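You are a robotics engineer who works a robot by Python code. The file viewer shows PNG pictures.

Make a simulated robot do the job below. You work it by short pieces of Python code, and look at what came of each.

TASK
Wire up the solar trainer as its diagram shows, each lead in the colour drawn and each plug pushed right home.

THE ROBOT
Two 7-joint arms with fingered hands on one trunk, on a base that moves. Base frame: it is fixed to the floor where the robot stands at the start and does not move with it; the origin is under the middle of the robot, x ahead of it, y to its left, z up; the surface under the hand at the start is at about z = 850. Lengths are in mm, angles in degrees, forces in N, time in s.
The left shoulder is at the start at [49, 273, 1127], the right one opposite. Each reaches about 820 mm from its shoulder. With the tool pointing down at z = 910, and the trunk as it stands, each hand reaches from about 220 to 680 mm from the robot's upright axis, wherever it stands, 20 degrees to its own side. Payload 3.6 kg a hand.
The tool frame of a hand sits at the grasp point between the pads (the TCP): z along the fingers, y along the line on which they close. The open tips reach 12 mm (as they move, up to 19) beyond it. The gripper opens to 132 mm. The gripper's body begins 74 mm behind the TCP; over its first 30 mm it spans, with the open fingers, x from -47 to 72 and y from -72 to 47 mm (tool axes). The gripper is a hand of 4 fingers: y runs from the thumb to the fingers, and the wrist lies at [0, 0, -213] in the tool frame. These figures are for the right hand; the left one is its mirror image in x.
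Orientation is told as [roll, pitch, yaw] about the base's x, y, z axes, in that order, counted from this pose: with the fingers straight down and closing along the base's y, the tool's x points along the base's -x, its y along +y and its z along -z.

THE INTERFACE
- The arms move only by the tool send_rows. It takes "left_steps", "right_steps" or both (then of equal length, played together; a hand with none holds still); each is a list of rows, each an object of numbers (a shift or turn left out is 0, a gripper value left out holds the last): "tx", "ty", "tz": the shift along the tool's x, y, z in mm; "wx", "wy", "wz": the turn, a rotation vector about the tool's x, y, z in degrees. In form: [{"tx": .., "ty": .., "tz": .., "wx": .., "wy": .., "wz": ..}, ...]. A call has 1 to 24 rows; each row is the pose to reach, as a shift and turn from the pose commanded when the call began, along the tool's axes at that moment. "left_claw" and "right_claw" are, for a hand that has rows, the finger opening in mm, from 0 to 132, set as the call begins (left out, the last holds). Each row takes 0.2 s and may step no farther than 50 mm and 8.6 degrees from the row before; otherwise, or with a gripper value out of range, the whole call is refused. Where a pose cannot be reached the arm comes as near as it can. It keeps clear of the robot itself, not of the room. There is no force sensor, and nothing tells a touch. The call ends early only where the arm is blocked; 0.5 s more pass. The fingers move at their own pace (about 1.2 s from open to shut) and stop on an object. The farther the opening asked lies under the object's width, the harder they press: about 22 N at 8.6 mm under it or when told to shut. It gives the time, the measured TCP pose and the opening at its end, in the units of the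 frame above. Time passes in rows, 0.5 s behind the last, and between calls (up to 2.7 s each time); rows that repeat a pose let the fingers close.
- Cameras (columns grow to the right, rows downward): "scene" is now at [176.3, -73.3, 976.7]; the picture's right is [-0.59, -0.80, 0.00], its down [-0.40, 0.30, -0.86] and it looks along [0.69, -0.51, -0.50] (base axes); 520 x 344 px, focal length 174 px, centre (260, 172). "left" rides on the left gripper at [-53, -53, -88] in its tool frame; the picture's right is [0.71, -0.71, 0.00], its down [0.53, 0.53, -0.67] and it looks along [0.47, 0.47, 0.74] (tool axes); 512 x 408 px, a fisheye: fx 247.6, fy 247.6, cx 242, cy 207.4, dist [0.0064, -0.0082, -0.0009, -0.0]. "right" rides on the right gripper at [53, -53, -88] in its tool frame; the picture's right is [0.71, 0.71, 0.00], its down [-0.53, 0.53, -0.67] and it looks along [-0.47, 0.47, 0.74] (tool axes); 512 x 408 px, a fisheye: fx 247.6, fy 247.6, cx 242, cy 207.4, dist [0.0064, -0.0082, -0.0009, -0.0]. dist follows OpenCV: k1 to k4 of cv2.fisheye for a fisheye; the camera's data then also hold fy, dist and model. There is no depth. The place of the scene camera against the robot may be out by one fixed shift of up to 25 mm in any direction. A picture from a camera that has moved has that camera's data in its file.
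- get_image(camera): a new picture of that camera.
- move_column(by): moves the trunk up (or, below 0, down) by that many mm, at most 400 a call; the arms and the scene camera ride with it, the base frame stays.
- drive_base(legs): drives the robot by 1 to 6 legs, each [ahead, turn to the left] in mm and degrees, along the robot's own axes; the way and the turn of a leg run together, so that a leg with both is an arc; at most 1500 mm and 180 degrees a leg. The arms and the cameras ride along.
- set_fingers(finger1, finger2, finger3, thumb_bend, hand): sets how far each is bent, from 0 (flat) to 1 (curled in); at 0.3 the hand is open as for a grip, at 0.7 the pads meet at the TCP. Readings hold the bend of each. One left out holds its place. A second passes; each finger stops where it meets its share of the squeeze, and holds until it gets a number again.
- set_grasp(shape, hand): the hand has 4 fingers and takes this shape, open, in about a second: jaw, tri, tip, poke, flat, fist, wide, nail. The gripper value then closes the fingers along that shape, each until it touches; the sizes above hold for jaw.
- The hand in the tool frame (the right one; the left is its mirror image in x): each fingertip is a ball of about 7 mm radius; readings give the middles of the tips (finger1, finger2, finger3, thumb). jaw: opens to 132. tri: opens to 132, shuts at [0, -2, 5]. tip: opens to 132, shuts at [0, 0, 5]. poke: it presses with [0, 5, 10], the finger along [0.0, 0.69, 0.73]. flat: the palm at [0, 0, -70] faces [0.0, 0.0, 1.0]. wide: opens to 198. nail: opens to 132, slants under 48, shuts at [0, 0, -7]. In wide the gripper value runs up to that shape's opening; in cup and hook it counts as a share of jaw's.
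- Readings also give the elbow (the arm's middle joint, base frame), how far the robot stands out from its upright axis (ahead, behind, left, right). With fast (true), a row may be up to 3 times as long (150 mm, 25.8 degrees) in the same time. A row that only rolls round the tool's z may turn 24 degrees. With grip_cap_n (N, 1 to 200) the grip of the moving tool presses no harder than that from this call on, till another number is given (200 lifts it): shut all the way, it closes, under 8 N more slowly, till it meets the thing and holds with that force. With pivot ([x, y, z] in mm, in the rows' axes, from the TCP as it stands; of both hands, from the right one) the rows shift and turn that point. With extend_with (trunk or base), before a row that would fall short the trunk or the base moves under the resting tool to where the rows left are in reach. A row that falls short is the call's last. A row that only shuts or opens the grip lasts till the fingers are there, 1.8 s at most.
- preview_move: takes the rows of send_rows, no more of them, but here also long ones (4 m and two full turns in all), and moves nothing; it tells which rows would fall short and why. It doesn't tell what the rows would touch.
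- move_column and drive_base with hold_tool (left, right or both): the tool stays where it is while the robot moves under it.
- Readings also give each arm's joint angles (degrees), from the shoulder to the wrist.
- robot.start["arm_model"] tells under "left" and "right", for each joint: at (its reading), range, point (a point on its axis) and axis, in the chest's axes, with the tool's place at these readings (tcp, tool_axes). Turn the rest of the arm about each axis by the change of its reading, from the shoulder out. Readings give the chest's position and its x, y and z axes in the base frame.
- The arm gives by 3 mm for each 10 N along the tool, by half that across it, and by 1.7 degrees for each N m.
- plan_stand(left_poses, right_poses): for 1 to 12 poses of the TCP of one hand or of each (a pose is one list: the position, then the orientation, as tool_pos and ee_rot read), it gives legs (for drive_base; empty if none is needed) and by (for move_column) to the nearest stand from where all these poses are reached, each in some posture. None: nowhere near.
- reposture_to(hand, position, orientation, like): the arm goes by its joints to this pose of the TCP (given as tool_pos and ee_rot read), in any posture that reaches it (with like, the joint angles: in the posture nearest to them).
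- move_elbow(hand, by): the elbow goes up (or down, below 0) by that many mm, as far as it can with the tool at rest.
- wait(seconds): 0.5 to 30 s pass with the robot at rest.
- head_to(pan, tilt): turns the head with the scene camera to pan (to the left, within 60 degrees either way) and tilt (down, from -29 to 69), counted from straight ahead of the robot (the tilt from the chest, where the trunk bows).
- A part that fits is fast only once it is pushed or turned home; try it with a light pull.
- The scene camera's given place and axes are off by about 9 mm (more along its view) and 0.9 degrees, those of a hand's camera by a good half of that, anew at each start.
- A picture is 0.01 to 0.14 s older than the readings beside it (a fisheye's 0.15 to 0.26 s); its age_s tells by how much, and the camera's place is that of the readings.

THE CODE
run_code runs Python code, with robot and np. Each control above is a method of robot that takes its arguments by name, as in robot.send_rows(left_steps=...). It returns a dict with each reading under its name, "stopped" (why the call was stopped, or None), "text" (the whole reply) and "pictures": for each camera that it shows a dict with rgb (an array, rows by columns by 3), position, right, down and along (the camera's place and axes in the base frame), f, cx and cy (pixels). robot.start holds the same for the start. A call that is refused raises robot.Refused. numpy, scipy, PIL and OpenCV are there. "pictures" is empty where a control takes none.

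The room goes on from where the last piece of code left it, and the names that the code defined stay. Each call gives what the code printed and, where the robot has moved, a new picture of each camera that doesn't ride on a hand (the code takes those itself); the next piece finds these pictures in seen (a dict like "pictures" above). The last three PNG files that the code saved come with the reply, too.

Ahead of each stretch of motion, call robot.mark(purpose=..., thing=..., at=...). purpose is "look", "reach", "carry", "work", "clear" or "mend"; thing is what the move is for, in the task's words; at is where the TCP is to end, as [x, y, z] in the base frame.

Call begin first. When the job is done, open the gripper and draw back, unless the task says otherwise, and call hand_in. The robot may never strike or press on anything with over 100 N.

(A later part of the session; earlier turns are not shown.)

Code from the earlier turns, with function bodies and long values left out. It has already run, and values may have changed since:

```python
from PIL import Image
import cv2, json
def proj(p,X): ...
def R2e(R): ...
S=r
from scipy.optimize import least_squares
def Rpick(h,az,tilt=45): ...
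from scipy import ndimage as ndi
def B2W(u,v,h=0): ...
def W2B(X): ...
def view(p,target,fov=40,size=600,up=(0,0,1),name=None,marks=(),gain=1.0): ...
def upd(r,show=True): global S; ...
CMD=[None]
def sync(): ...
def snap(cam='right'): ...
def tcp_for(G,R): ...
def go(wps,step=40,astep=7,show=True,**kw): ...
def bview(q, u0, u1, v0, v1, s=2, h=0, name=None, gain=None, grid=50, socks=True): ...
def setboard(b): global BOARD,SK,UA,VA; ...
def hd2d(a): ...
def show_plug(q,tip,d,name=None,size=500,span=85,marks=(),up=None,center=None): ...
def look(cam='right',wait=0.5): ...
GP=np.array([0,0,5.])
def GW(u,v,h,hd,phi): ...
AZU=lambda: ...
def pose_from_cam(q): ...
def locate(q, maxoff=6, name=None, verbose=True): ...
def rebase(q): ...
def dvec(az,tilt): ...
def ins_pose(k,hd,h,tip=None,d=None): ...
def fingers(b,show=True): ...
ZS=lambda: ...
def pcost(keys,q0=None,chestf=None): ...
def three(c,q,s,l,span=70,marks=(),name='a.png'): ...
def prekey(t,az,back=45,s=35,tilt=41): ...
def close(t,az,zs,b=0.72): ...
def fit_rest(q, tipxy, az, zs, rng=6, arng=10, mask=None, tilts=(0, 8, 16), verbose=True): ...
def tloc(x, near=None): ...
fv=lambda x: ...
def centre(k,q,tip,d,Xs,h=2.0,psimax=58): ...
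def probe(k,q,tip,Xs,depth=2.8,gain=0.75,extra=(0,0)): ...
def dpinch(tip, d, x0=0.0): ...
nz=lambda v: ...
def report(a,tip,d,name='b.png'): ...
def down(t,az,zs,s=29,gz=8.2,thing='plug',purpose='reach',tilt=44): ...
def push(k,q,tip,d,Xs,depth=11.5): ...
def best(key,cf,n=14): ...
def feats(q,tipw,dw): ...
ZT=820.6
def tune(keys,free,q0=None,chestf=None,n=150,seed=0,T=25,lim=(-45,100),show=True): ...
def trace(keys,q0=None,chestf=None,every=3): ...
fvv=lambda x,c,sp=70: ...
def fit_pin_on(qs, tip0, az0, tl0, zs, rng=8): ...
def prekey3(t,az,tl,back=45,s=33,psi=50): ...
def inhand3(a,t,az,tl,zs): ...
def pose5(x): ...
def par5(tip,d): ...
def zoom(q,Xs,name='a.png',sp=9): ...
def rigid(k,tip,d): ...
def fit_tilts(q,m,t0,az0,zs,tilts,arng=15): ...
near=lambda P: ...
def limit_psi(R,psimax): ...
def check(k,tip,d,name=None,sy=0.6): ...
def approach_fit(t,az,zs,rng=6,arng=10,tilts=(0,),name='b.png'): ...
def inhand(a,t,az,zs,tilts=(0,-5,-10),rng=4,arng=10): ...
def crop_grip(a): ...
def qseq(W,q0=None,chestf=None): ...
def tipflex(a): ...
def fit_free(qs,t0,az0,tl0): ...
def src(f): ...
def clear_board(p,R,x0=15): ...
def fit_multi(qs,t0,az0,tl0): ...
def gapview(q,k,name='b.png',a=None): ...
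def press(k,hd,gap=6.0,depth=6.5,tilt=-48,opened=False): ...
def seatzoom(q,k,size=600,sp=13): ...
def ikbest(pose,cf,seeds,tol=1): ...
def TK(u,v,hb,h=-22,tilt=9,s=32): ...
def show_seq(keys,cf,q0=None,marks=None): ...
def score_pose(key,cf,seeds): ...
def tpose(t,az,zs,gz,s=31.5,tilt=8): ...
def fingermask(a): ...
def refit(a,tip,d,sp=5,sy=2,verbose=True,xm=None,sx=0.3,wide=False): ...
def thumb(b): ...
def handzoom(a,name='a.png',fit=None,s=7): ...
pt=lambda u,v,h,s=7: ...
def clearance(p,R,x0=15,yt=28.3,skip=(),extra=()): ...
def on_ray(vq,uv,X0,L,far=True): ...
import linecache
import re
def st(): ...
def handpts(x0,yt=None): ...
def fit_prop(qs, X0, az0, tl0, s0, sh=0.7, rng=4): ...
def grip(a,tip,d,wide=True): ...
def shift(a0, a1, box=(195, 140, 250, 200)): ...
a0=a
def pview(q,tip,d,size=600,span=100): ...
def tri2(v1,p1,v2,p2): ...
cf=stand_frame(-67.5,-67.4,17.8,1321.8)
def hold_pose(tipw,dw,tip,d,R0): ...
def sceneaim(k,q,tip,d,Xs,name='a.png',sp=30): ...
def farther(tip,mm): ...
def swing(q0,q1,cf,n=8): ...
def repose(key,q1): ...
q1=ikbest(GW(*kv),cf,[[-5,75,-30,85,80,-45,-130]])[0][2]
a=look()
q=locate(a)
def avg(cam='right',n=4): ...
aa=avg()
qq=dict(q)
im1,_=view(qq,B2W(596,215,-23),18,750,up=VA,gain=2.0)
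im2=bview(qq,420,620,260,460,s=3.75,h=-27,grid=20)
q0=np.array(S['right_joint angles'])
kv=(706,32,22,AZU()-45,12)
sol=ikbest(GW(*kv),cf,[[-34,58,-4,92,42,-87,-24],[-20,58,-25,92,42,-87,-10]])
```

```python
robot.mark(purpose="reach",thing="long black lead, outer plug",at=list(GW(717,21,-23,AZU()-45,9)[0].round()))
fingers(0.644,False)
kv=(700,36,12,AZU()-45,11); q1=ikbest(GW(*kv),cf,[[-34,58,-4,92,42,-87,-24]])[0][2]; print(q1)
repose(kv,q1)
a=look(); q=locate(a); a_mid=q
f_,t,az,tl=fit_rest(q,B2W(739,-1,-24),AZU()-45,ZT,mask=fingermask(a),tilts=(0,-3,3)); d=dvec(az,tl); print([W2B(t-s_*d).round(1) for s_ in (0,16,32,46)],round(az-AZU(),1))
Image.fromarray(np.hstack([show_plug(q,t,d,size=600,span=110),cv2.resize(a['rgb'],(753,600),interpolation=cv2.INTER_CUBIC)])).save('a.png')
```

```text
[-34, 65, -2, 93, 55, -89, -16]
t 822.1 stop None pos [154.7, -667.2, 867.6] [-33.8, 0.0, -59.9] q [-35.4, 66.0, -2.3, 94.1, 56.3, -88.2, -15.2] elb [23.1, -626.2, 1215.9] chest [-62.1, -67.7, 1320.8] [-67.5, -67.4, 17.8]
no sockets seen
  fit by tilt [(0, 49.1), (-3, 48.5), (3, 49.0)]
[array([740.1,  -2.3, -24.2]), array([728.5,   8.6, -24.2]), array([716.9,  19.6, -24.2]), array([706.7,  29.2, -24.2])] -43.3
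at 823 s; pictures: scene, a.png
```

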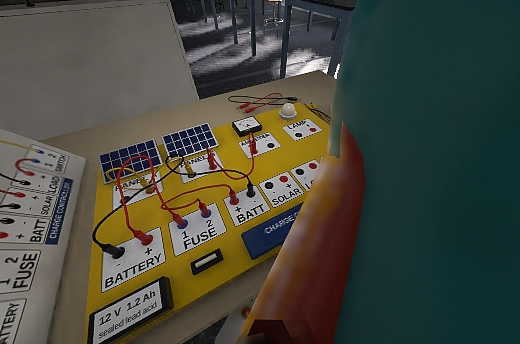

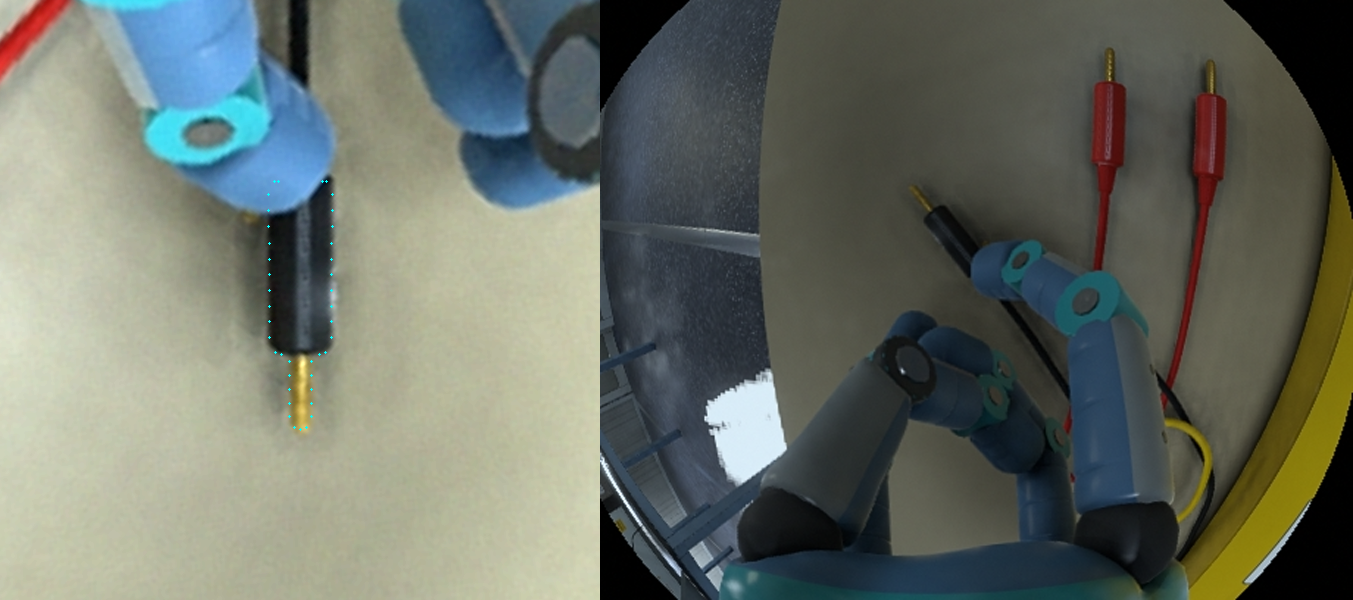

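```python
R=Rpick('right',az,36); G=t-29.5*hd2d(az); G[2]=ZT+7.3
rebase(q)
go([(tcp_for(G+[0,0,12],R),R),(tcp_for(G,R),R)],step=13,show=False)
a=look(); st(); tip,dd,q=inhand(a,t,az,ZT,tilts=(0,-3)); print(par5(tip,dd).round(1),S['right_joint angles'])
```

```text
[[17.2, 0.1, 6.1], [0.3, -4.7, -21.1], [-16.2, -0.1, 5.0], [-0.1, 22.6, -37.8]] [0.64, 0.86, 0.64, 1.0]
  fit by tilt [(0, 41.9), (-3, 41.2)]
  tip in tool [  2.1 -21.6  23.4] dir [ 0.004 -0.807  0.591] G over surface 7.8 tilt 0 give [ 2.9 -0.4  0.5]
  along 28.3 offset x 2.0 dpinch 6.1 psi 54.0 tips [17.2, 0.1, 6.1] [-16.2, -0.1, 5.0] half 16.7
[28.3  2.1  2.  53.8  0.2] [-32.7, 63.0, -7.8, 87.6, 51.6, -84.7, -18.3]
at 825 s; pictures: scene, b.png
```

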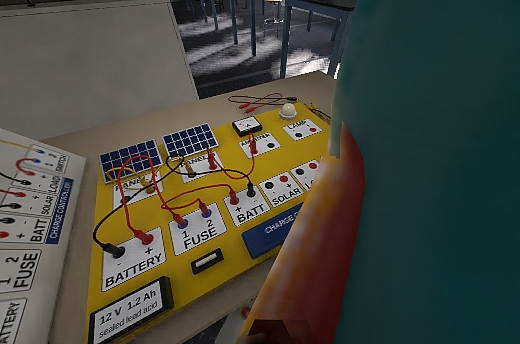

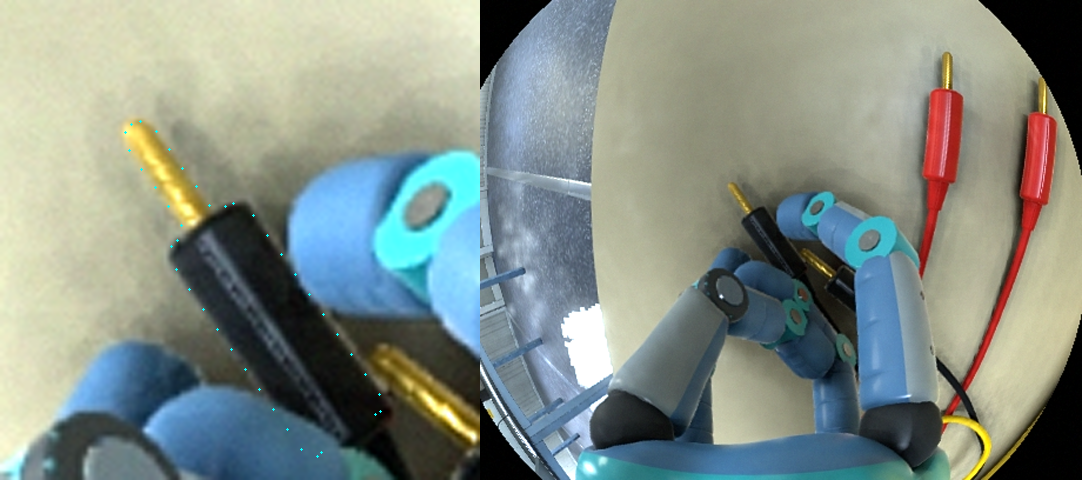

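```python
p_,Rc=CMD[0]; go([(p_+1.6*Rc[:,0]-[0,0,0.3],Rc)],show=False)
fingers(0.688)
a=look(); st(); TIP,DIR=grip(a,*pose5([28.5,2,0,54,0])); pos,R=pose_from_cam(a); print('G',round((pos+R@GP)[2]-ZT,1))
```

```text
tips [11.9, -0.3, 6.3] [-12.3, 0.5, 6.1]
[[11.9, -0.3, 6.3], [-0.6, -5.3, -21.2], [-12.3, 0.5, 6.1], [0.1, 23.2, -38.8]] [0.67, 0.86, 0.66, 1.0]
  refit along,delta,x,psi,yaw [28.2  1.7 -0.2 51.2 -0.1] tip [ -0.2 -20.9  24. ] score 37.1
  along 28.2 offset x -0.2 dpinch 1.4 psi 51.0 tips [11.9, -0.3, 6.3] [-12.3, 0.5, 6.1] half 12.1
G 8.5
at 826 s; pictures: scene, b.png
```

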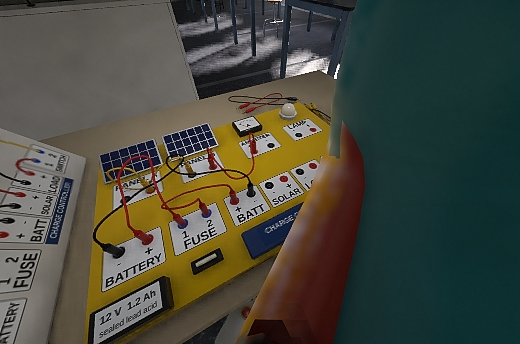

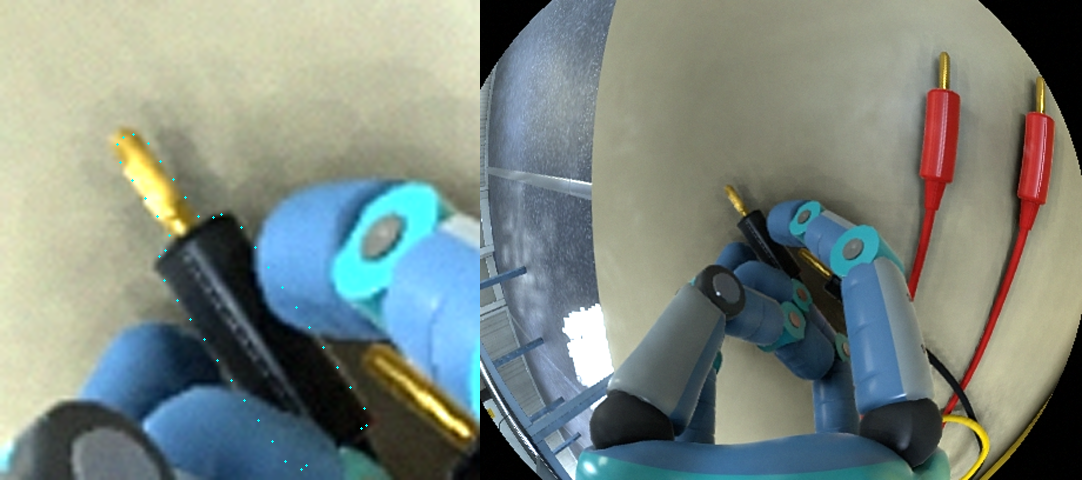

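```python
k='SOLAR-'; hd=AZU()+18
robot.mark(purpose="carry",thing="black lead plug to SOLAR -",at=list(ins_pose(k,hd,13)[0].round()))
a2=a; p_,Rc=CMD[0]; go([(p_+[0,0,16],Rc)],step=6,show=False)
a=look(); st(); TIP,DIR=grip(a,TIP,DIR)
```

```text
[[13.0, 0.0, 7.0], [-0.7, -5.2, -22.4], [-13.4, 0.1, 6.8], [-0.9, 23.5, -37.9]] [0.65, 0.86, 0.65, 1.0]
  refit along,delta,x,psi,yaw [28.2  3.1 -0.2 42.6  4.3] tip [  1.9 -16.7  27.8] score 26.7
  along 28.1 offset x -0.2 dpinch 2.8 psi 43.0 tips [13.0, 0.0, 7.0] [-13.4, 0.1, 6.8] half 13.2
at 828 s; pictures: scene, b.png
```

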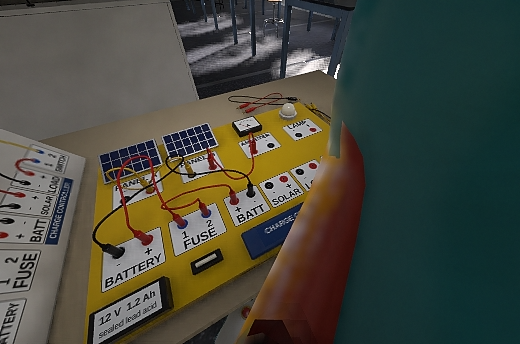

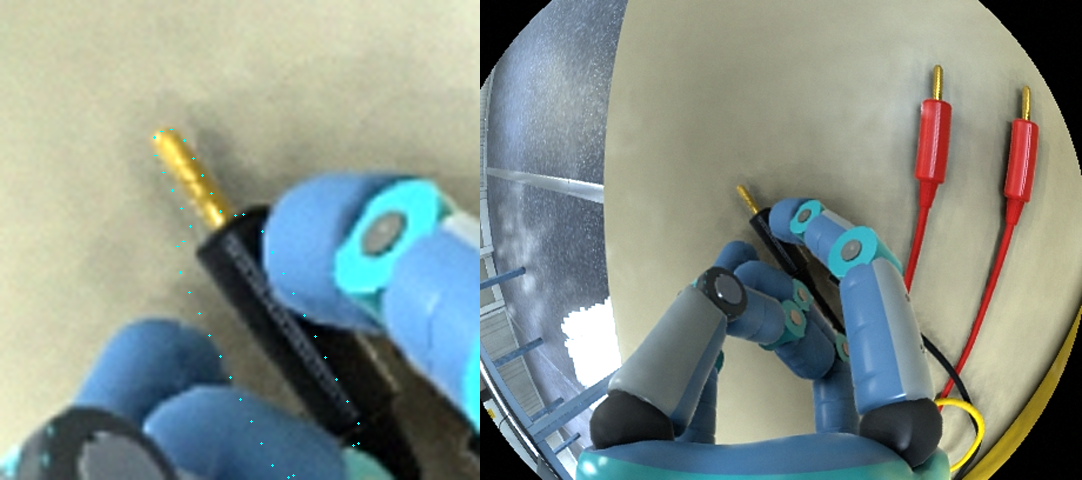

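```python
f_,t,az,tl=fit_rest(a,B2W(740,-2,-24),az,ZT,mask=fingermask(a),tilts=(0,)); print(W2B(t).round(1),round(az-AZU(),1))
robot.mark(purpose="mend",thing="long black lead, grip its plug anew",at=list(p_.round()))
fingers(0.65)
pos,Rm=pose_from_cam(a); off=pos-CMD[0][0]; print('offset',off.round(1))
R=Rpick('right',az,36); G=t-29.5*hd2d(az); G[2]=ZT+8.3
go([(tcp_for(G,R)-np.r_[off[:2],0],R)],step=8,show=False)
a=look(); st(); tip,dd,q=inhand(a,t,az,ZT,tilts=(0,)); print(par5(tip,dd).round(1))
```

```text
fit by tilt [(0, 40.5)]
[ 7.397e+02  5.000e-01 -2.420e+01] -44.0
  tips [14.2, 0.7, 5.4] [-14.2, 0.0, 5.1]
offset [ 2.  -0.5 -0.9]
[[14.5, 0.4, 5.3], [0.0, -4.8, -21.0], [-14.2, 0.0, 5.1], [-0.9, 23.5, -37.9]] [0.65, 0.86, 0.65, 1.0]
  fit by tilt [(0, 40.8)]
  tip in tool [ -0.2 -22.8  23.8] dir [ 0.003 -0.807  0.59 ] G over surface 7.4 tilt 0 give [ 1.5 -0.7 -0.9]
  along 29.5 offset x -0.2 dpinch 1.3 psi 54.0 tips [14.5, 0.4, 5.3] [-14.2, 0.0, 5.1] half 14.35
[29.5  1.7 -0.2 53.8  0.1]
at 831 s; pictures: scene, b.png
```

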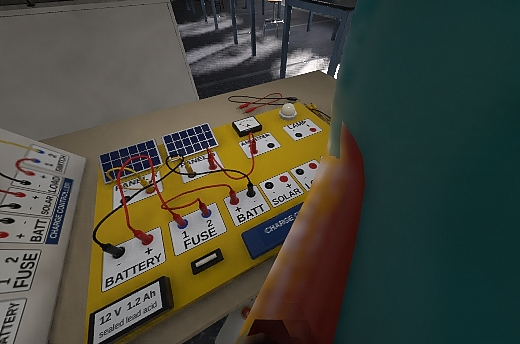

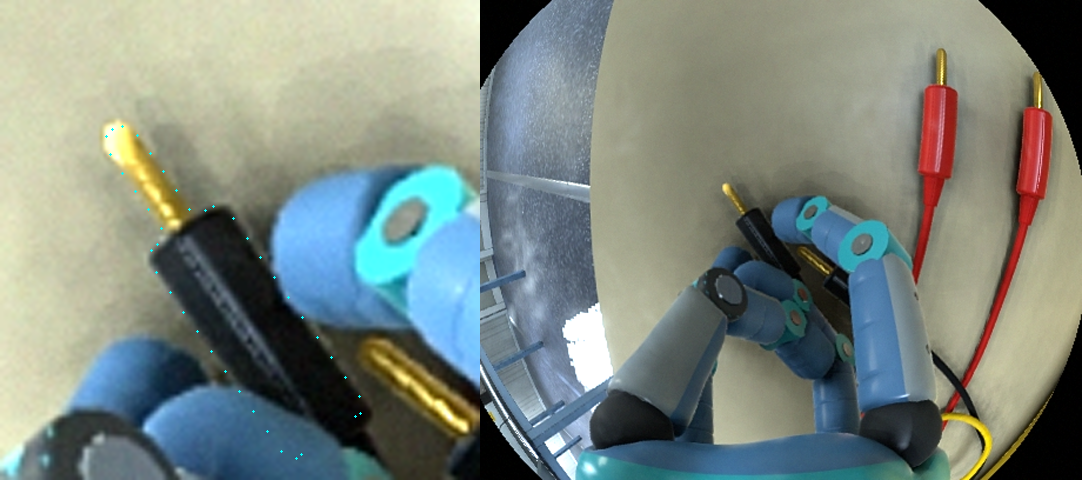

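```python
fingers(0.687)
a=look(); st(); TIP,DIR=grip(a,*pose5([29.5,1.8,0,54,0])); pos,R=pose_from_cam(a); print('G',round((pos+R@GP)[2]-ZT,1))
```

```text
tips [11.7, 0.4, 5.2] [-11.9, -0.1, 5.4]
[[10.8, -0.5, 6.1], [0.1, -6.2, -22.0], [-10.1, 0.4, 5.7], [-1.0, 22.9, -39.2]] [0.67, 0.86, 0.67, 1.0]
  refit along,delta,x,psi,yaw [29.3  3.   0.3 58.8 -0.4] tip [  0.1 -23.5  22.7] score 36.4
  along 29.3 offset x 0.3 dpinch 3.6 psi 59.0 tips [10.8, -0.5, 6.1] [-10.1, 0.4, 5.7] half 10.45
G 9.7
at 833 s; pictures: scene, b.png
```

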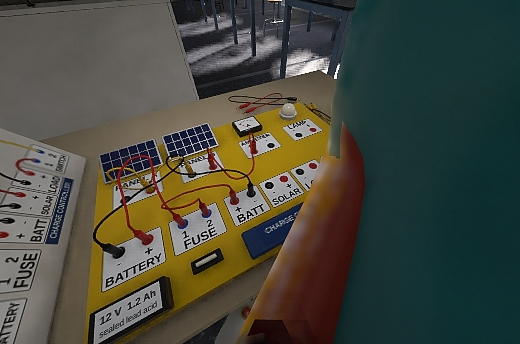

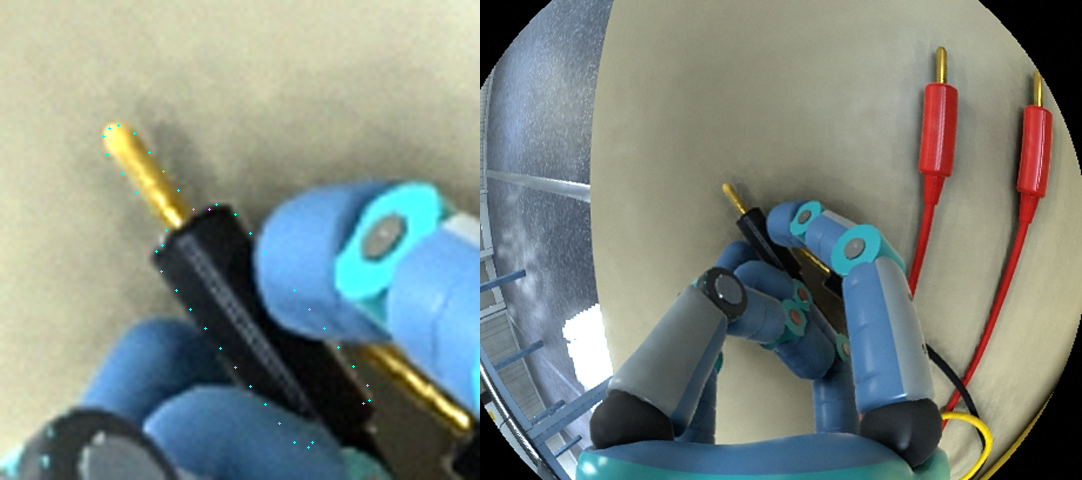

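```python
robot.mark(purpose="carry",thing="black lead plug to SOLAR -",at=list(ins_pose(k,hd,13)[0].round()))
a2=a; p_,Rc=CMD[0]; go([(p_+[0,0,12],Rc)],step=5,show=False)
a=look(); st(); TIP,DIR=grip(a,*pose5([29.3,2.5,0,54,0]))
```

```text
[[9.9, 0.7, 4.9], [0.1, -5.0, -22.1], [-9.2, 0.6, 4.6], [0.1, 24.2, -38.9]] [0.68, 0.86, 0.69, 1.0]
  refit along,delta,x,psi,yaw [28.9  3.9  0.4 44.6  2.5] tip [  1.7 -17.4  28.3] score 25.1
  along 28.9 offset x 0.4 dpinch 4.7 psi 45.0 tips [9.9, 0.7, 4.9] [-9.2, 0.6, 4.6] half 9.55
at 835 s; pictures: scene, b.png
```

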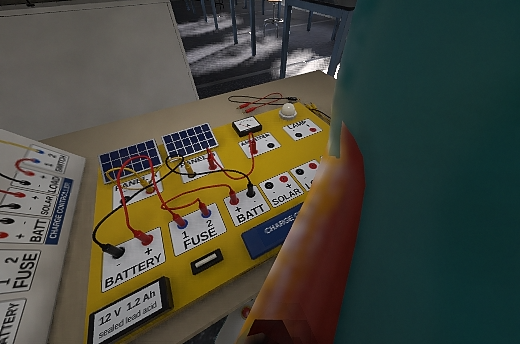

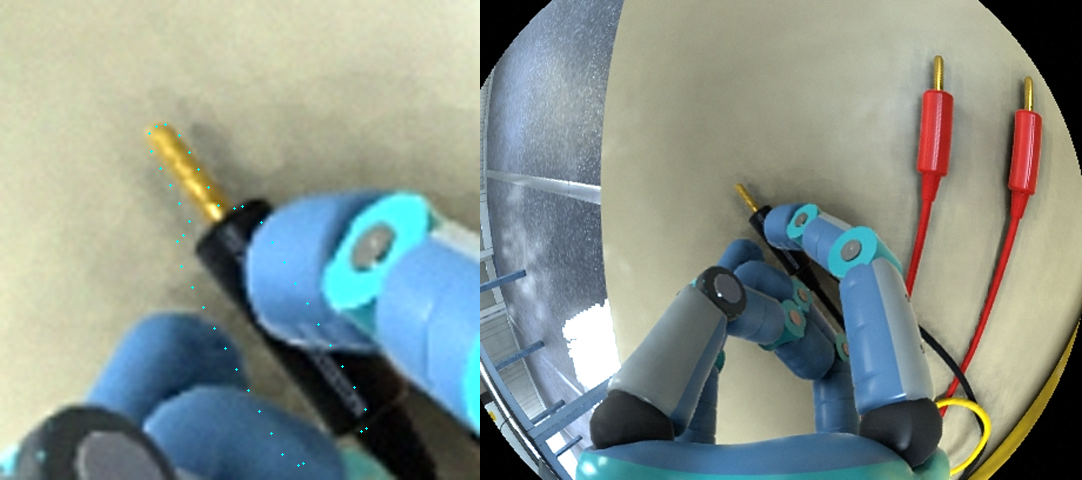

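```python
f_,t,az,tl=fit_rest(a,B2W(740,0,-24),az,ZT,mask=fingermask(a),tilts=(0,)); print(W2B(t).round(1),round(az-AZU(),1))
robot.mark(purpose="mend",thing="long black lead, grip its plug anew",at=list(p_.round()))
fingers(0.654)
go([(p_-[0,0,0.6],Rc)],step=6,show=False)
a1=look(); tip,dd,q=inhand(a1,t,az,ZT,tilts=(0,)); print(par5(tip,dd).round(1))
fingers(0.679)
a=look(); st(); print(shift(a1,a,(200,150,235,180))); TIP,DIR=grip(a,*pose5([29.5,1.8,0,54,0])); pos,R=pose_from_cam(a); print('G',round((pos+R@GP)[2]-ZT,1))
```

```text
fit by tilt [(0, 41.3)]
[739.6   2.2 -24.2] -41.8
  tips [15.1, -0.2, 4.9] [-14.9, -0.3, 5.6]
  fit by tilt [(0, 38.9)]
  tip in tool [ -0.6 -21.2  24.7] dir [-0.033 -0.807  0.59 ] G over surface 9.1 tilt 0 give [1.6 0.8 1.4]
  along 28.7 offset x 0.3 dpinch 4.1 psi 54.0 tips [13.9, 0.5, 6.6] [-15.1, 0.3, 6.2] half 14.5
[28.7  3.4  0.3 53.8 -1.9]
  tips [12.5, 0.2, 3.8] [-13.4, -0.7, 4.7]
[[9.9, 0.3, 4.8], [0.4, -4.5, -20.8], [-11.7, 0.3, 5.7], [-0.3, 23.2, -38.0]] [0.68, 0.86, 0.67, 1.0]
[-4.42  1.11]
  refit along,delta,x,psi,yaw [28.8  1.2 -1.  55.9 -0. ] tip [ -1.  -23.1  22.2] score 35.7
  along 28.8 offset x -1.0 dpinch -0.7 psi 56.0 tips [9.9, 0.3, 4.8] [-11.7, 0.3, 5.7] half 10.8
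G 8.7
at 840 s; pictures: scene, b.png
```

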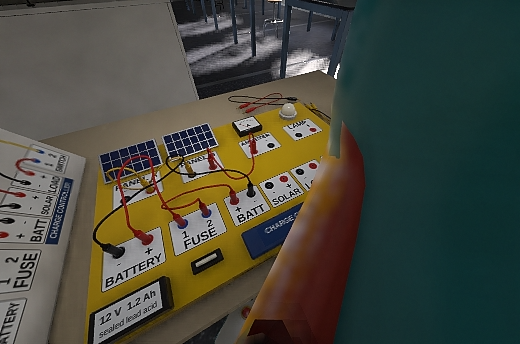

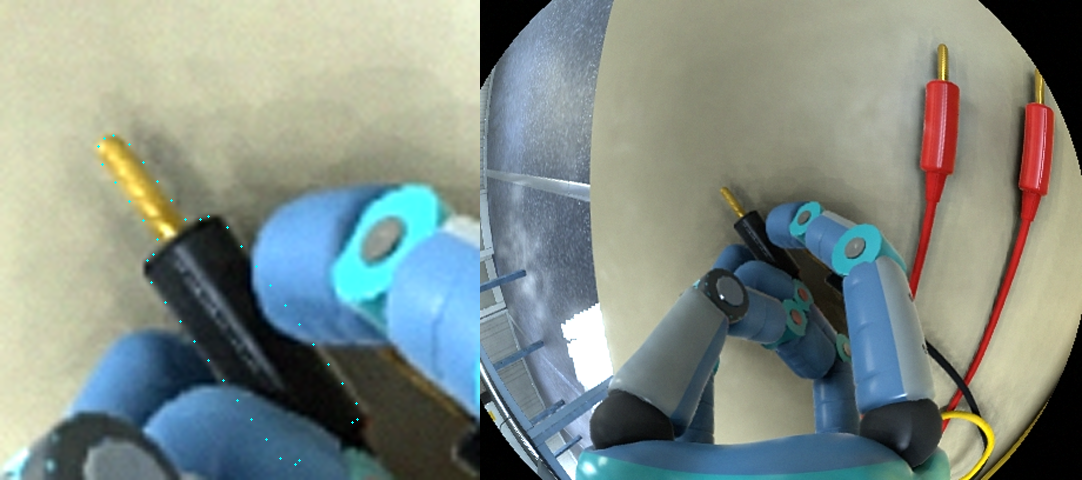

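```python
robot.mark(purpose="carry",thing="black lead plug to SOLAR -",at=list(ins_pose(k,hd,13)[0].round()))
a2=a; p_,Rc=CMD[0]; go([(p_+[0,0,13],Rc)],step=5,show=False)
a=look(); st(); print(shift(a2,a,(200,150,235,180))); TIP,DIR=grip(a,TIP,DIR)
```

```text
[[11.3, 0.2, 5.9], [0.2, -5.2, -21.2], [-12.3, -0.4, 4.7], [0.1, 24.1, -37.4]] [0.67, 0.86, 0.67, 1.0]
[0.13 0.23]
  refit along,delta,x,psi,yaw [27.6  3.1 -0.5 54.3  1.8] tip [  0.3 -20.6  23.6] score 23.4
  along 27.6 offset x -0.5 dpinch 2.0 psi 54.0 tips [11.3, 0.2, 5.9] [-12.3, -0.4, 4.7] half 11.8
at 841 s; pictures: scene, b.png
```

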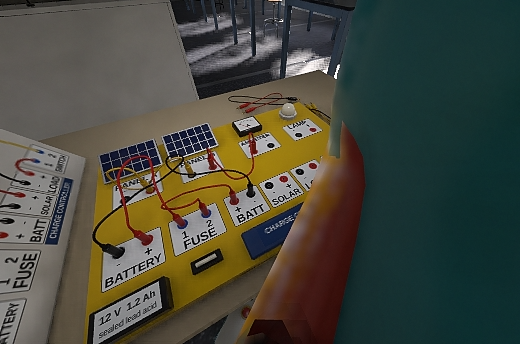

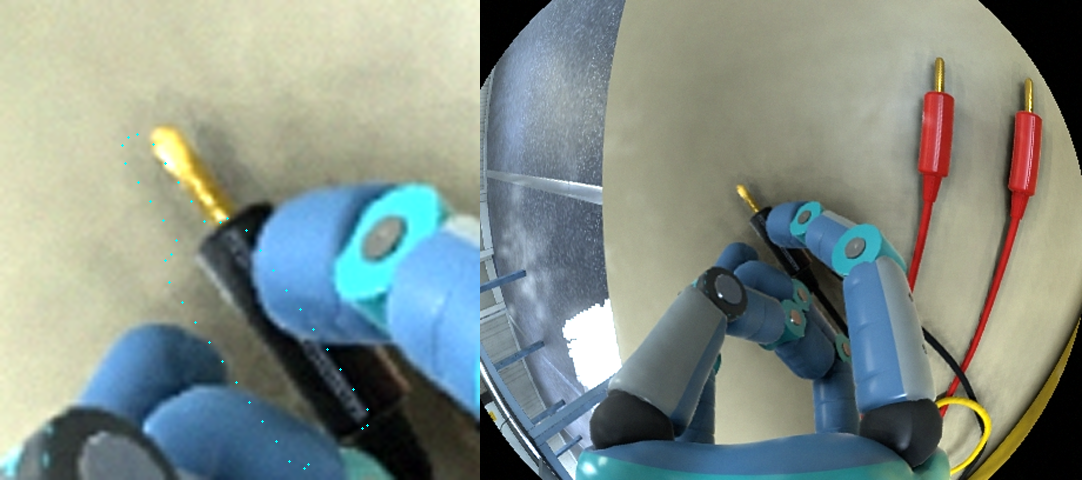

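```python
def tipedge(a):
    im=a['rgb'].astype(np.float32); b=(im[...,2]-im[...,0])/(im.sum(2)+20); b=cv2.GaussianBlur(b,(0,0),0.6)
    def cross(line,x0):
        hi_=np.median(line[-5:]); lo_=np.percentile(line[:8],50); th=(hi_+lo_)/2; i=len(line)-1
        while i>0 and line[i-1]>th: i-=1
        return x0+i-(line[i]-th)/(line[i]-line[i-1]+1e-9)
    e1=min(cross(b[r,232:256],232) for r in range(184,198)); e3=min(cross(b[195:218,c],195) for c in range(214,226))
    return round((e1-180+0.5)*4),round((e3-125+0.5)*4)
print('free 0.679',tipedge(a),'try 3',tipedge(a2),'open',tipedge(a1),'B+ light',tipedge(a0))
f_,t,az,tl=fit_rest(a,B2W(740,0,-24),az,ZT,mask=fingermask(a),tilts=(0,)); print(W2B(t).round(1),round(az-AZU(),1))
Image.fromarray(np.hstack([handzoom(x,None,s=5) for x in (a1,a2)])).save('a.png')
```

```text
free 0.679 (247, 325) try 3 (245, 331) open (268, 335) B+ light (257, 313)
  fit by tilt [(0, 41.5)]
[ 7.407e+02  6.000e-01 -2.420e+01] -41.9
at 841 s; pictures: a.png
```

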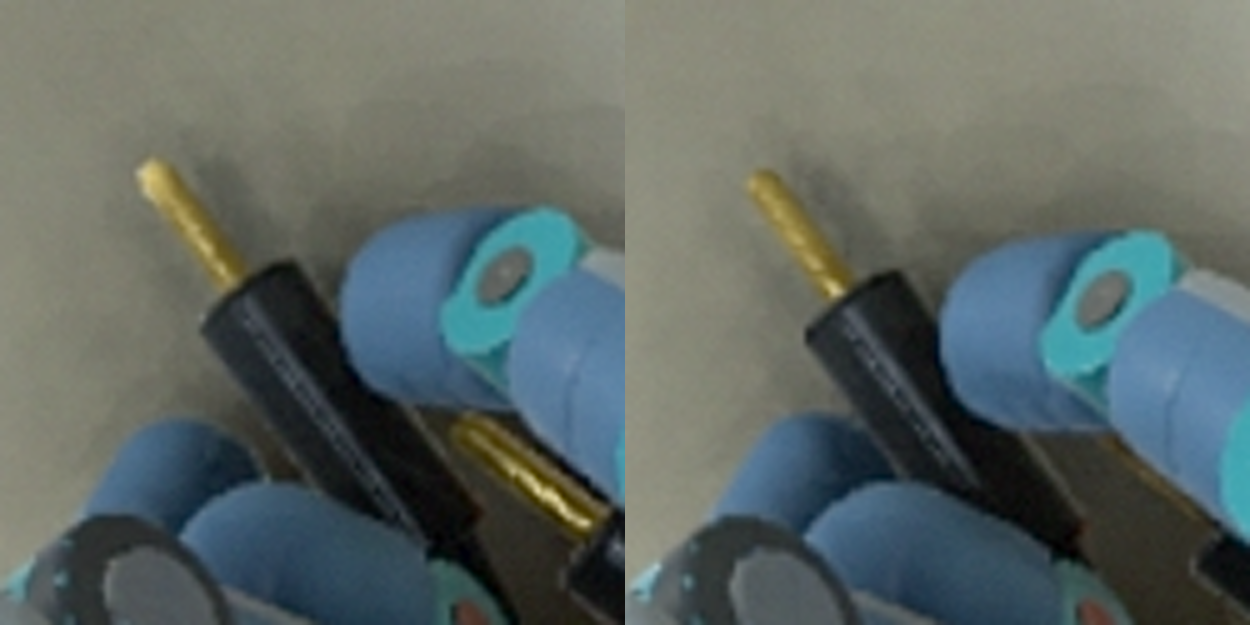

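```python
def bgshift(a0,a1,box):
    g=lambda x:cv2.GaussianBlur(x['rgb'].astype(np.float32).sum(2)/x['rgb'][box[1]:box[3],box[0]:box[2]].mean()/3,(0,0),1.0)
    A,B=g(a0),g(a1); x0,y0,x1,y1=box; yy,xx=np.mgrid[y0:y1,x0:x1].astype(float)
    f=lambda s:(ndi.map_coordinates(B,[yy+s[1],xx+s[0]],order=1)*s[2]-A[y0:y1,x0:x1]).ravel()
    return min((least_squares(f,[0.1,s0,1]) for s0 in (-3,0.1,3)),key=lambda r:r.cost).x[:2]
def rise(a0,a1,pts):
    # translation of the camera between two pictures from features lying on the table
    A_=[];b_=[]
    for X in pts:
        u,v=proj(a0,X); s=bgshift(a0,a1,(int(u)-16,int(v)-16,int(u)+16,int(v)+16)); J=np.stack([(proj(a0,X-0.5*e)-proj(a0,X+0.5*e)) for e in np.eye(3)],1); A_.append(J); b_.append(s)
    return np.linalg.lstsq(np.vstack(A_),np.concatenate(b_),rcond=None)[0].round(1)
FE=[B2W(659,-52,-24),B2W(659,-16,-24),B2W(619,-54,-24),B2W(619,-18,-24)]
print('try3 open->closed',rise(a1,a2,FE))
robot.mark(purpose="mend",thing="long black lead, grip its plug anew",at=list(p_.round()))
fingers(0.654)
go([(p_+[0,0,1.6]-1.0*hd2d(az),Rc)],step=6,show=False)
a3=look(); st(); print('against the touching pose',rise(a2,a3,FE)); tip,dd,q=inhand(a3,t,az,ZT,tilts=(0,)); print(par5(tip,dd).round(1))
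```

```text
try3 open->closed [ 0.8 -0.5 -0.1]
  tips [15.4, 0.1, 4.7] [-15.0, 0.2, 5.5]
[[13.5, 0.1, 6.0], [-0.3, -4.3, -22.5], [-15.0, 0.2, 5.5], [0.1, 24.1, -37.4]] [0.65, 0.86, 0.65, 1.0]
against the touching pose [ 0.5  1.8 -0.5]
  fit by tilt [(0, 41.6)]
  tip in tool [ -1.8 -22.4  26.3] dir [-0.013 -0.809  0.587] G over surface 9.7 tilt 0 give [1.4 0.2 0.4]
  along 30.7 offset x -1.4 dpinch 1.3 psi 54.0 tips [13.5, 0.1, 6.0] [-15.0, 0.2, 5.5] half 14.25
[30.6  4.  -1.4 54.  -0.7]
at 844 s; pictures: scene, b.png
```

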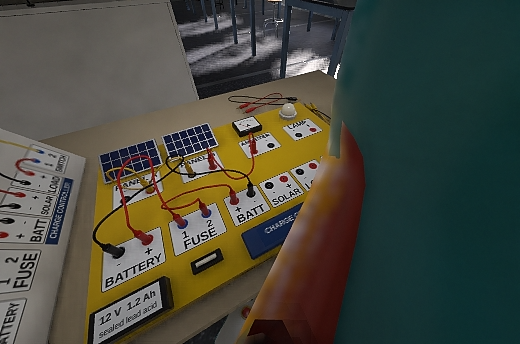

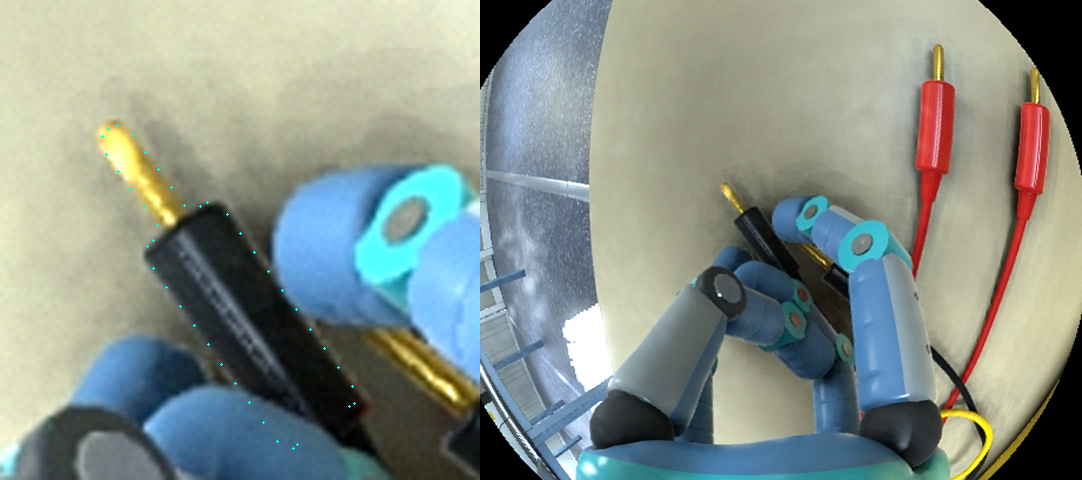

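```python
fingers(0.685)
a=look(wait=0.8); st(); TIP,DIR=grip(a,*pose5([30.5,2.5,0,54,0])); pos,R=pose_from_cam(a); print('G',round((pos+R@GP)[2]-ZT,1),tipedge(a))
```

```text
tips [11.9, 0.3, 4.8] [-12.5, -0.1, 3.3]
[[10.5, 0.0, 5.0], [-0.2, -5.1, -21.5], [-11.9, -0.3, 5.3], [0.1, 24.1, -37.4]] [0.68, 0.86, 0.67, 1.0]
  refit along,delta,x,psi,yaw [30.3  4.5 -0.6 58.  -0.2] tip [ -0.7 -23.3  24.9] score 36.3
  along 30.3 offset x -0.6 dpinch 3.3 psi 58.0 tips [10.5, 0.0, 5.0] [-11.9, -0.3, 5.3] half 11.2
G 9.7 (239, 314)
at 846 s; pictures: scene, b.png
```

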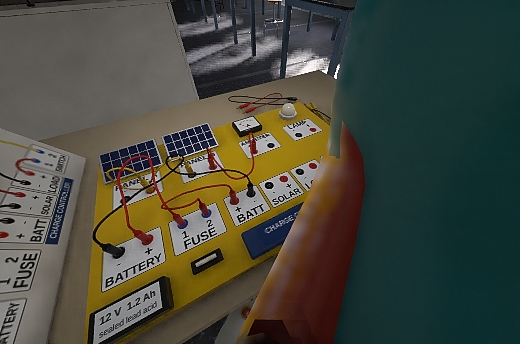

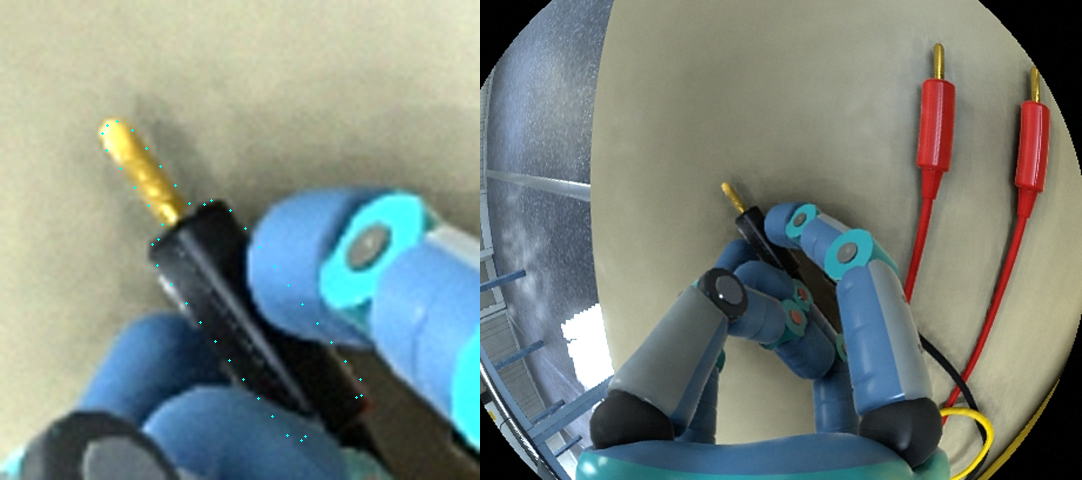

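```python
a2=a; p_,Rc=CMD[0]
go([(p_-[0,0,2.6],Rc)],step=2,show=False)
a3=look(wait=0.5); st(); refit(a3,TIP,DIR,xm=0); print(tipedge(a3))
robot.mark(purpose="carry",thing="black lead plug to SOLAR -",at=list(ins_pose(k,hd,13)[0].round()))
go([(p_+[0,0,1],Rc),(p_+[0,0,11],Rc)],step=3.5,show=False)
a=look(); st(); TIP,DIR=refit(a,TIP,DIR,xm=0,wide=True); print(tipedge(a))
Image.fromarray(np.hstack([handzoom(x,None,s=4) for x in (a2,a3,a)])).save('a.png')
```

```text
[[9.9, -0.4, 4.7], [-0.3, -4.9, -22.6], [-10.7, -0.1, 5.4], [0.1, 24.1, -37.4]] [0.68, 0.86, 0.68, 1.0]
  refit along,delta,x,psi,yaw [30.   3.6 -0.2 57.8  0.1] tip [ -0.2 -23.5  24. ] score 35.0
(239, 315)
[[9.2, -0.4, 4.9], [0.5, -5.5, -20.9], [-10.4, -0.2, 5.9], [0.3, 23.9, -38.1]] [0.68, 0.86, 0.68, 1.0]
  refit along,delta,x,psi,yaw [28.5  9.4 -0.1 56.4 -1.2] tip [ -0.7 -18.5  28.6] score 36.6
(228, 316)
at 850 s; pictures: scene, a.png
```

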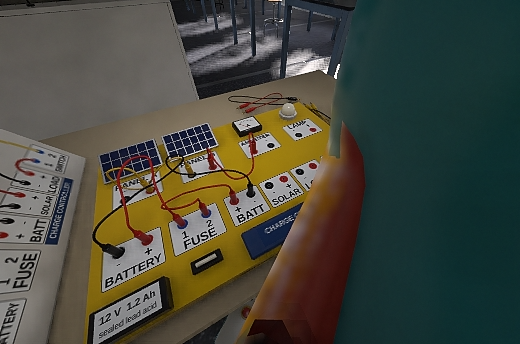

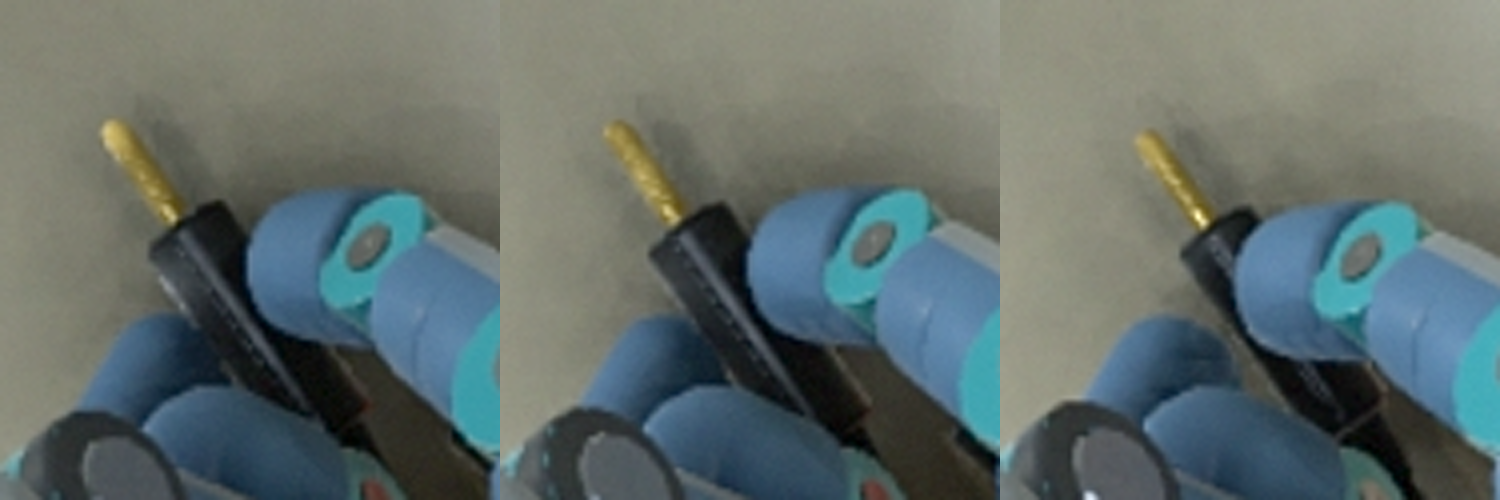

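```python
out=[]
for i in range(76,346):
    v=linecache.cache.get('code%d'%i)
    if not v: continue
    s_=''.join(v[2]); s_=re.sub(r'(?ms)^def .*?(?=^\S)','',s_+'\nX')
    it=re.findall(r'(pick\([^\n]{0,90}|down\([^\n]{0,70}|close\([^\n]{0,30}|fingers\(0\.6[6-9]\d*|fingers\(0\.7[01]\d*|probe\(|press\(k|purpose="\w+",thing="[^"]{0,38})',s_)
    it=[x.replace('purpose=','').replace(',thing=',' ').replace('"','') for x in it if not x.startswith("pick('right'")]
    if it: out.append('%d: '%i+' | '.join(it))
print('\n'.join(out))
```

```text
76: reach red plug
77: carry red plug to FUSE 1
81: work red plug into FUSE 1
85: clear red plug in FUSE 1
88: reach red lead, second plug
90: carry red plug to BATTERY +
93: work red plug into BATTERY +
98: reach red lead behind panel A
103: reach plug of the red lead | fingers(0.695
104: fingers(0.695
111: carry red lead to FUSE 2
115: carry red lead to FUSE 2
120: mend fallen plug of the red lead
121: pick(t,az,BOARD[2] 'fallen plug of the red lead','mend'); GRIPS=[a]
122: carry red lead to FUSE 2
125: mend fallen plug of the red lead
126: down(t,az,BOARD[2] 'fallen plug of the red lead','mend')
129: fingers(0.695
131: carry red lead to FUSE 2
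137: mend plug that missed FUSE 2
139: mend plug that missed FUSE 2
140: down(t,az,BOARD[2],s=34.5,gz=7.8 'plug that missed FUSE 2','m
141: close(t,az,BOARD[2])
142: close(t,az,BOARD[2],0.72)
149: fingers(0.697
151: carry red lead to FUSE 2
153: probe(
155: press(k
158: reach second plug of the red lead
159: down(t,az,BOARD[2] 'second plug of the red lead')
160: fingers(0.697
161: carry red lead to BATT plus
163: probe(
165: press(k
170: reach plug of the black lead
172: down(t,az,ZT,gz=8.2 'plug of the black lead')
174: fingers(0.697
179: carry black lead to BATT minus
186: mend fallen plug of the black lead
187: mend fallen plug of the black lead
188: fingers(0.697
189: carry black lead to BATT minus
192: probe(
195: probe(
197: press(k
203: reach second plug of the black lead
205: reach second plug of the black lead
206: fingers(0.697
208: carry black lead to BATTERY minus
211: probe(
213: press(k
216: reach plug of the yellow lead
218: down(t,az,ZT,s=31,gz=7.8 'plug of the yellow lead')
219: fingers(0.697
221: carry yellow lead to panel A plus
222: mend plug of the yellow lead
223: fingers(0.697
224: fingers(0.70
225: fingers(0.70
226: carry yellow lead to panel A plus
230: work yellow lead out of the tangle
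232: carry yellow lead to panel A plus
233: mend fallen yellow lead
237: mend fallen yellow lead
238: fingers(0.705
246: carry yellow lead's first plug to PANEL A +
255: mend yellow lead's plug at the board's edge
258: reach yellow lead's plug at the board's edge
260: fingers(0.70
262: carry yellow lead's first plug to PANEL A +
266: probe(
267: mend plug into A+
268: work plug into A+ | probe(
271: press(k
274: reach yellow lead's second plug
276: down(t_,az,zs,s=35,gz=8.4 yellow lead's second plug,tilt=38)
278: fingers(0.70
279: carry yellow lead's second plug to PANEL B -
282: mend yellow lead's second plug
285: fingers(0.705
286: fingers(0.705
290: fingers(0.672 | fingers(0.692
291: reach yellow lead's second plug: seat it in 
292: fingers(0.66 | mend yellow lead's second plug
293: fingers(0.692
294: carry yellow lead's second plug to PANEL B -
298: probe(
301: fingers(0.703
302: mend yellow plug standing in B-
303: work plug into B- | press(k
305: clear plug in B-
313: reach red lead behind the panels
318: fingers(0.695
320: carry red lead's first plug to PANEL B +
321: mend red lead's first plug
322: fingers(0.695
323: fingers(0.695
324: carry red lead's first plug to AMMETER +
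329: carry red plug: turn it in the pinch on the 
331: mend red plug leaning on the ammeter
336: fingers(0.70
337: carry red lead's first plug to AMMETER +
340: mend red lead's plug at the table's far edg
at 850 s; pictures: none, as the robot has not moved
```

```python
print(ikbest(GW(555,-123,6,AZU()-45,9),cf,[S['right_joint angles']]))
f_,t,az,tl=fit_rest(a,B2W(740,0,-24),az,ZT,mask=fingermask(a),tilts=(0,)); print(W2B(t).round(1),round(az-AZU(),1))
robot.mark(purpose="mend",thing="long black lead, grip its plug anew",at=list(p_.round()))
fingers(0.652)
go([(p_-[0,0,0.3]-1.0*hd2d(az),Rc)],step=6,show=False)
a1=look(); tip,dd,q=inhand(a1,t,az,ZT,tilts=(0,)); print(par5(tip,dd).round(1))
assert abs(par5(tip,dd)[2])<2.2
fingers(0.698)
a2=look(wait=0.8); st(); refit(a2,*pose5([31,3,0,54,0]),xm=0); print(tipedge(a2))
Image.fromarray(np.hstack([handzoom(x,None,s=4) for x in (a1,a2)])).save('a.png')
```

```text
[(0, -19, [-31, 68, -34, 125, 47, -89, 28], [686, -92, 358])]
  fit by tilt [(0, 38.7)]
[741.2   1.9 -24.2] -42.2
  tips [15.1, -0.2, 4.1] [-15.7, 0.0, 4.0]
  fit by tilt [(0, 43.8)]
  tip in tool [ -2.7 -23.6  25.1] dir [ 0.001 -0.81   0.586] G over surface 8.1 tilt 0 give [ 2.5  0.8 -0.8]
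  along 30.9 offset x -2.7 dpinch -2.5 psi 54.0 tips [15.1, -0.2, 4.1] [-16.2, -0.1, 5.4] half 15.65
[30.9  2.5 -2.7 54.1  0. ]
Traceback (most recent call last):
  File "code443", line 7, in <module>
    assert abs(par5(tip,dd)[2])<2.2
           ^^^^^^^^^^^^^^^^^^^^^^^^
AssertionError
at 854 s; pictures: scene, b.png
```

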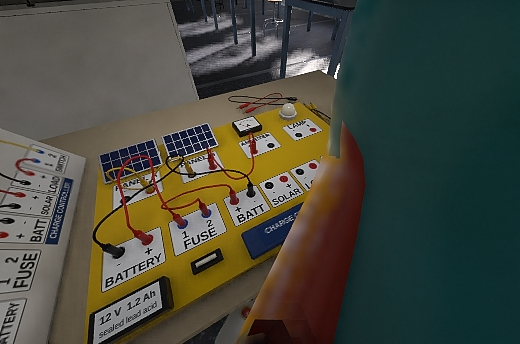

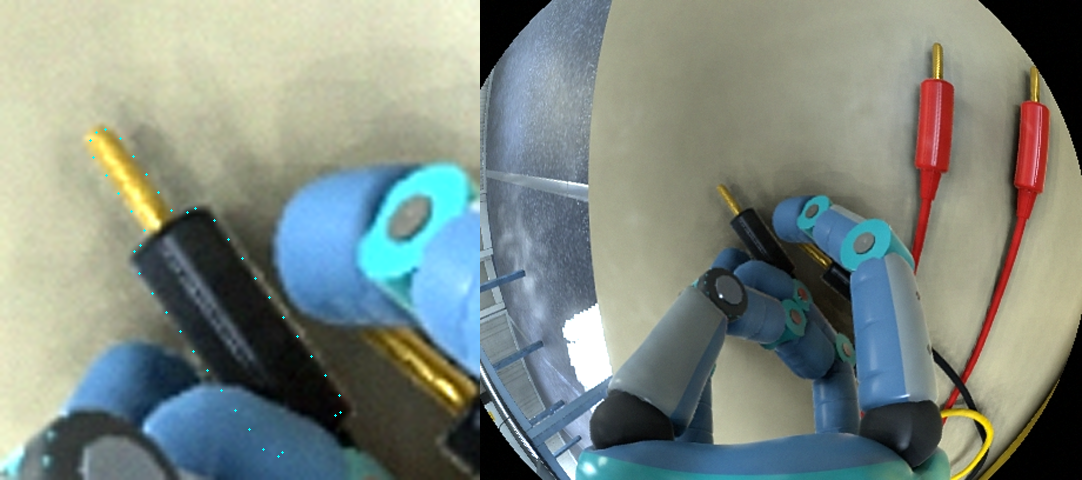

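```python
p_,Rc=CMD[0]; p1=p_-3.0*Rc[:,0]+4.2*hd2d(az)
go([(p_+[0,0,1.5]-1.5*Rc[:,0]+2*hd2d(az),Rc),(p1-[0,0,0.3],Rc)],step=4,show=False)
a1=look(); st(); tip,dd,q=inhand(a1,t,az,ZT,tilts=(0,)); print(par5(tip,dd).round(1))
```

```text
[[16.2, -0.5, 5.0], [-0.2, -5.7, -20.4], [-15.8, -0.2, 4.8], [-0.5, 24.0, -38.1]] [0.64, 0.86, 0.65, 1.0]
  fit by tilt [(0, 41.4)]
  tip in tool [ -4.3 -19.8  24.5] dir [-0.05  -0.808  0.588] G over surface 9.8 tilt 0 give [2.1 0.7 1.1]
  along 27.6 offset x -2.9 dpinch -1.3 psi 54.0 tips [16.2, -0.5, 5.0] [-15.8, -0.2, 4.8] half 16.0
[27.5  4.2 -2.9 54.  -2.9]
at 855 s; pictures: scene, b.png
```

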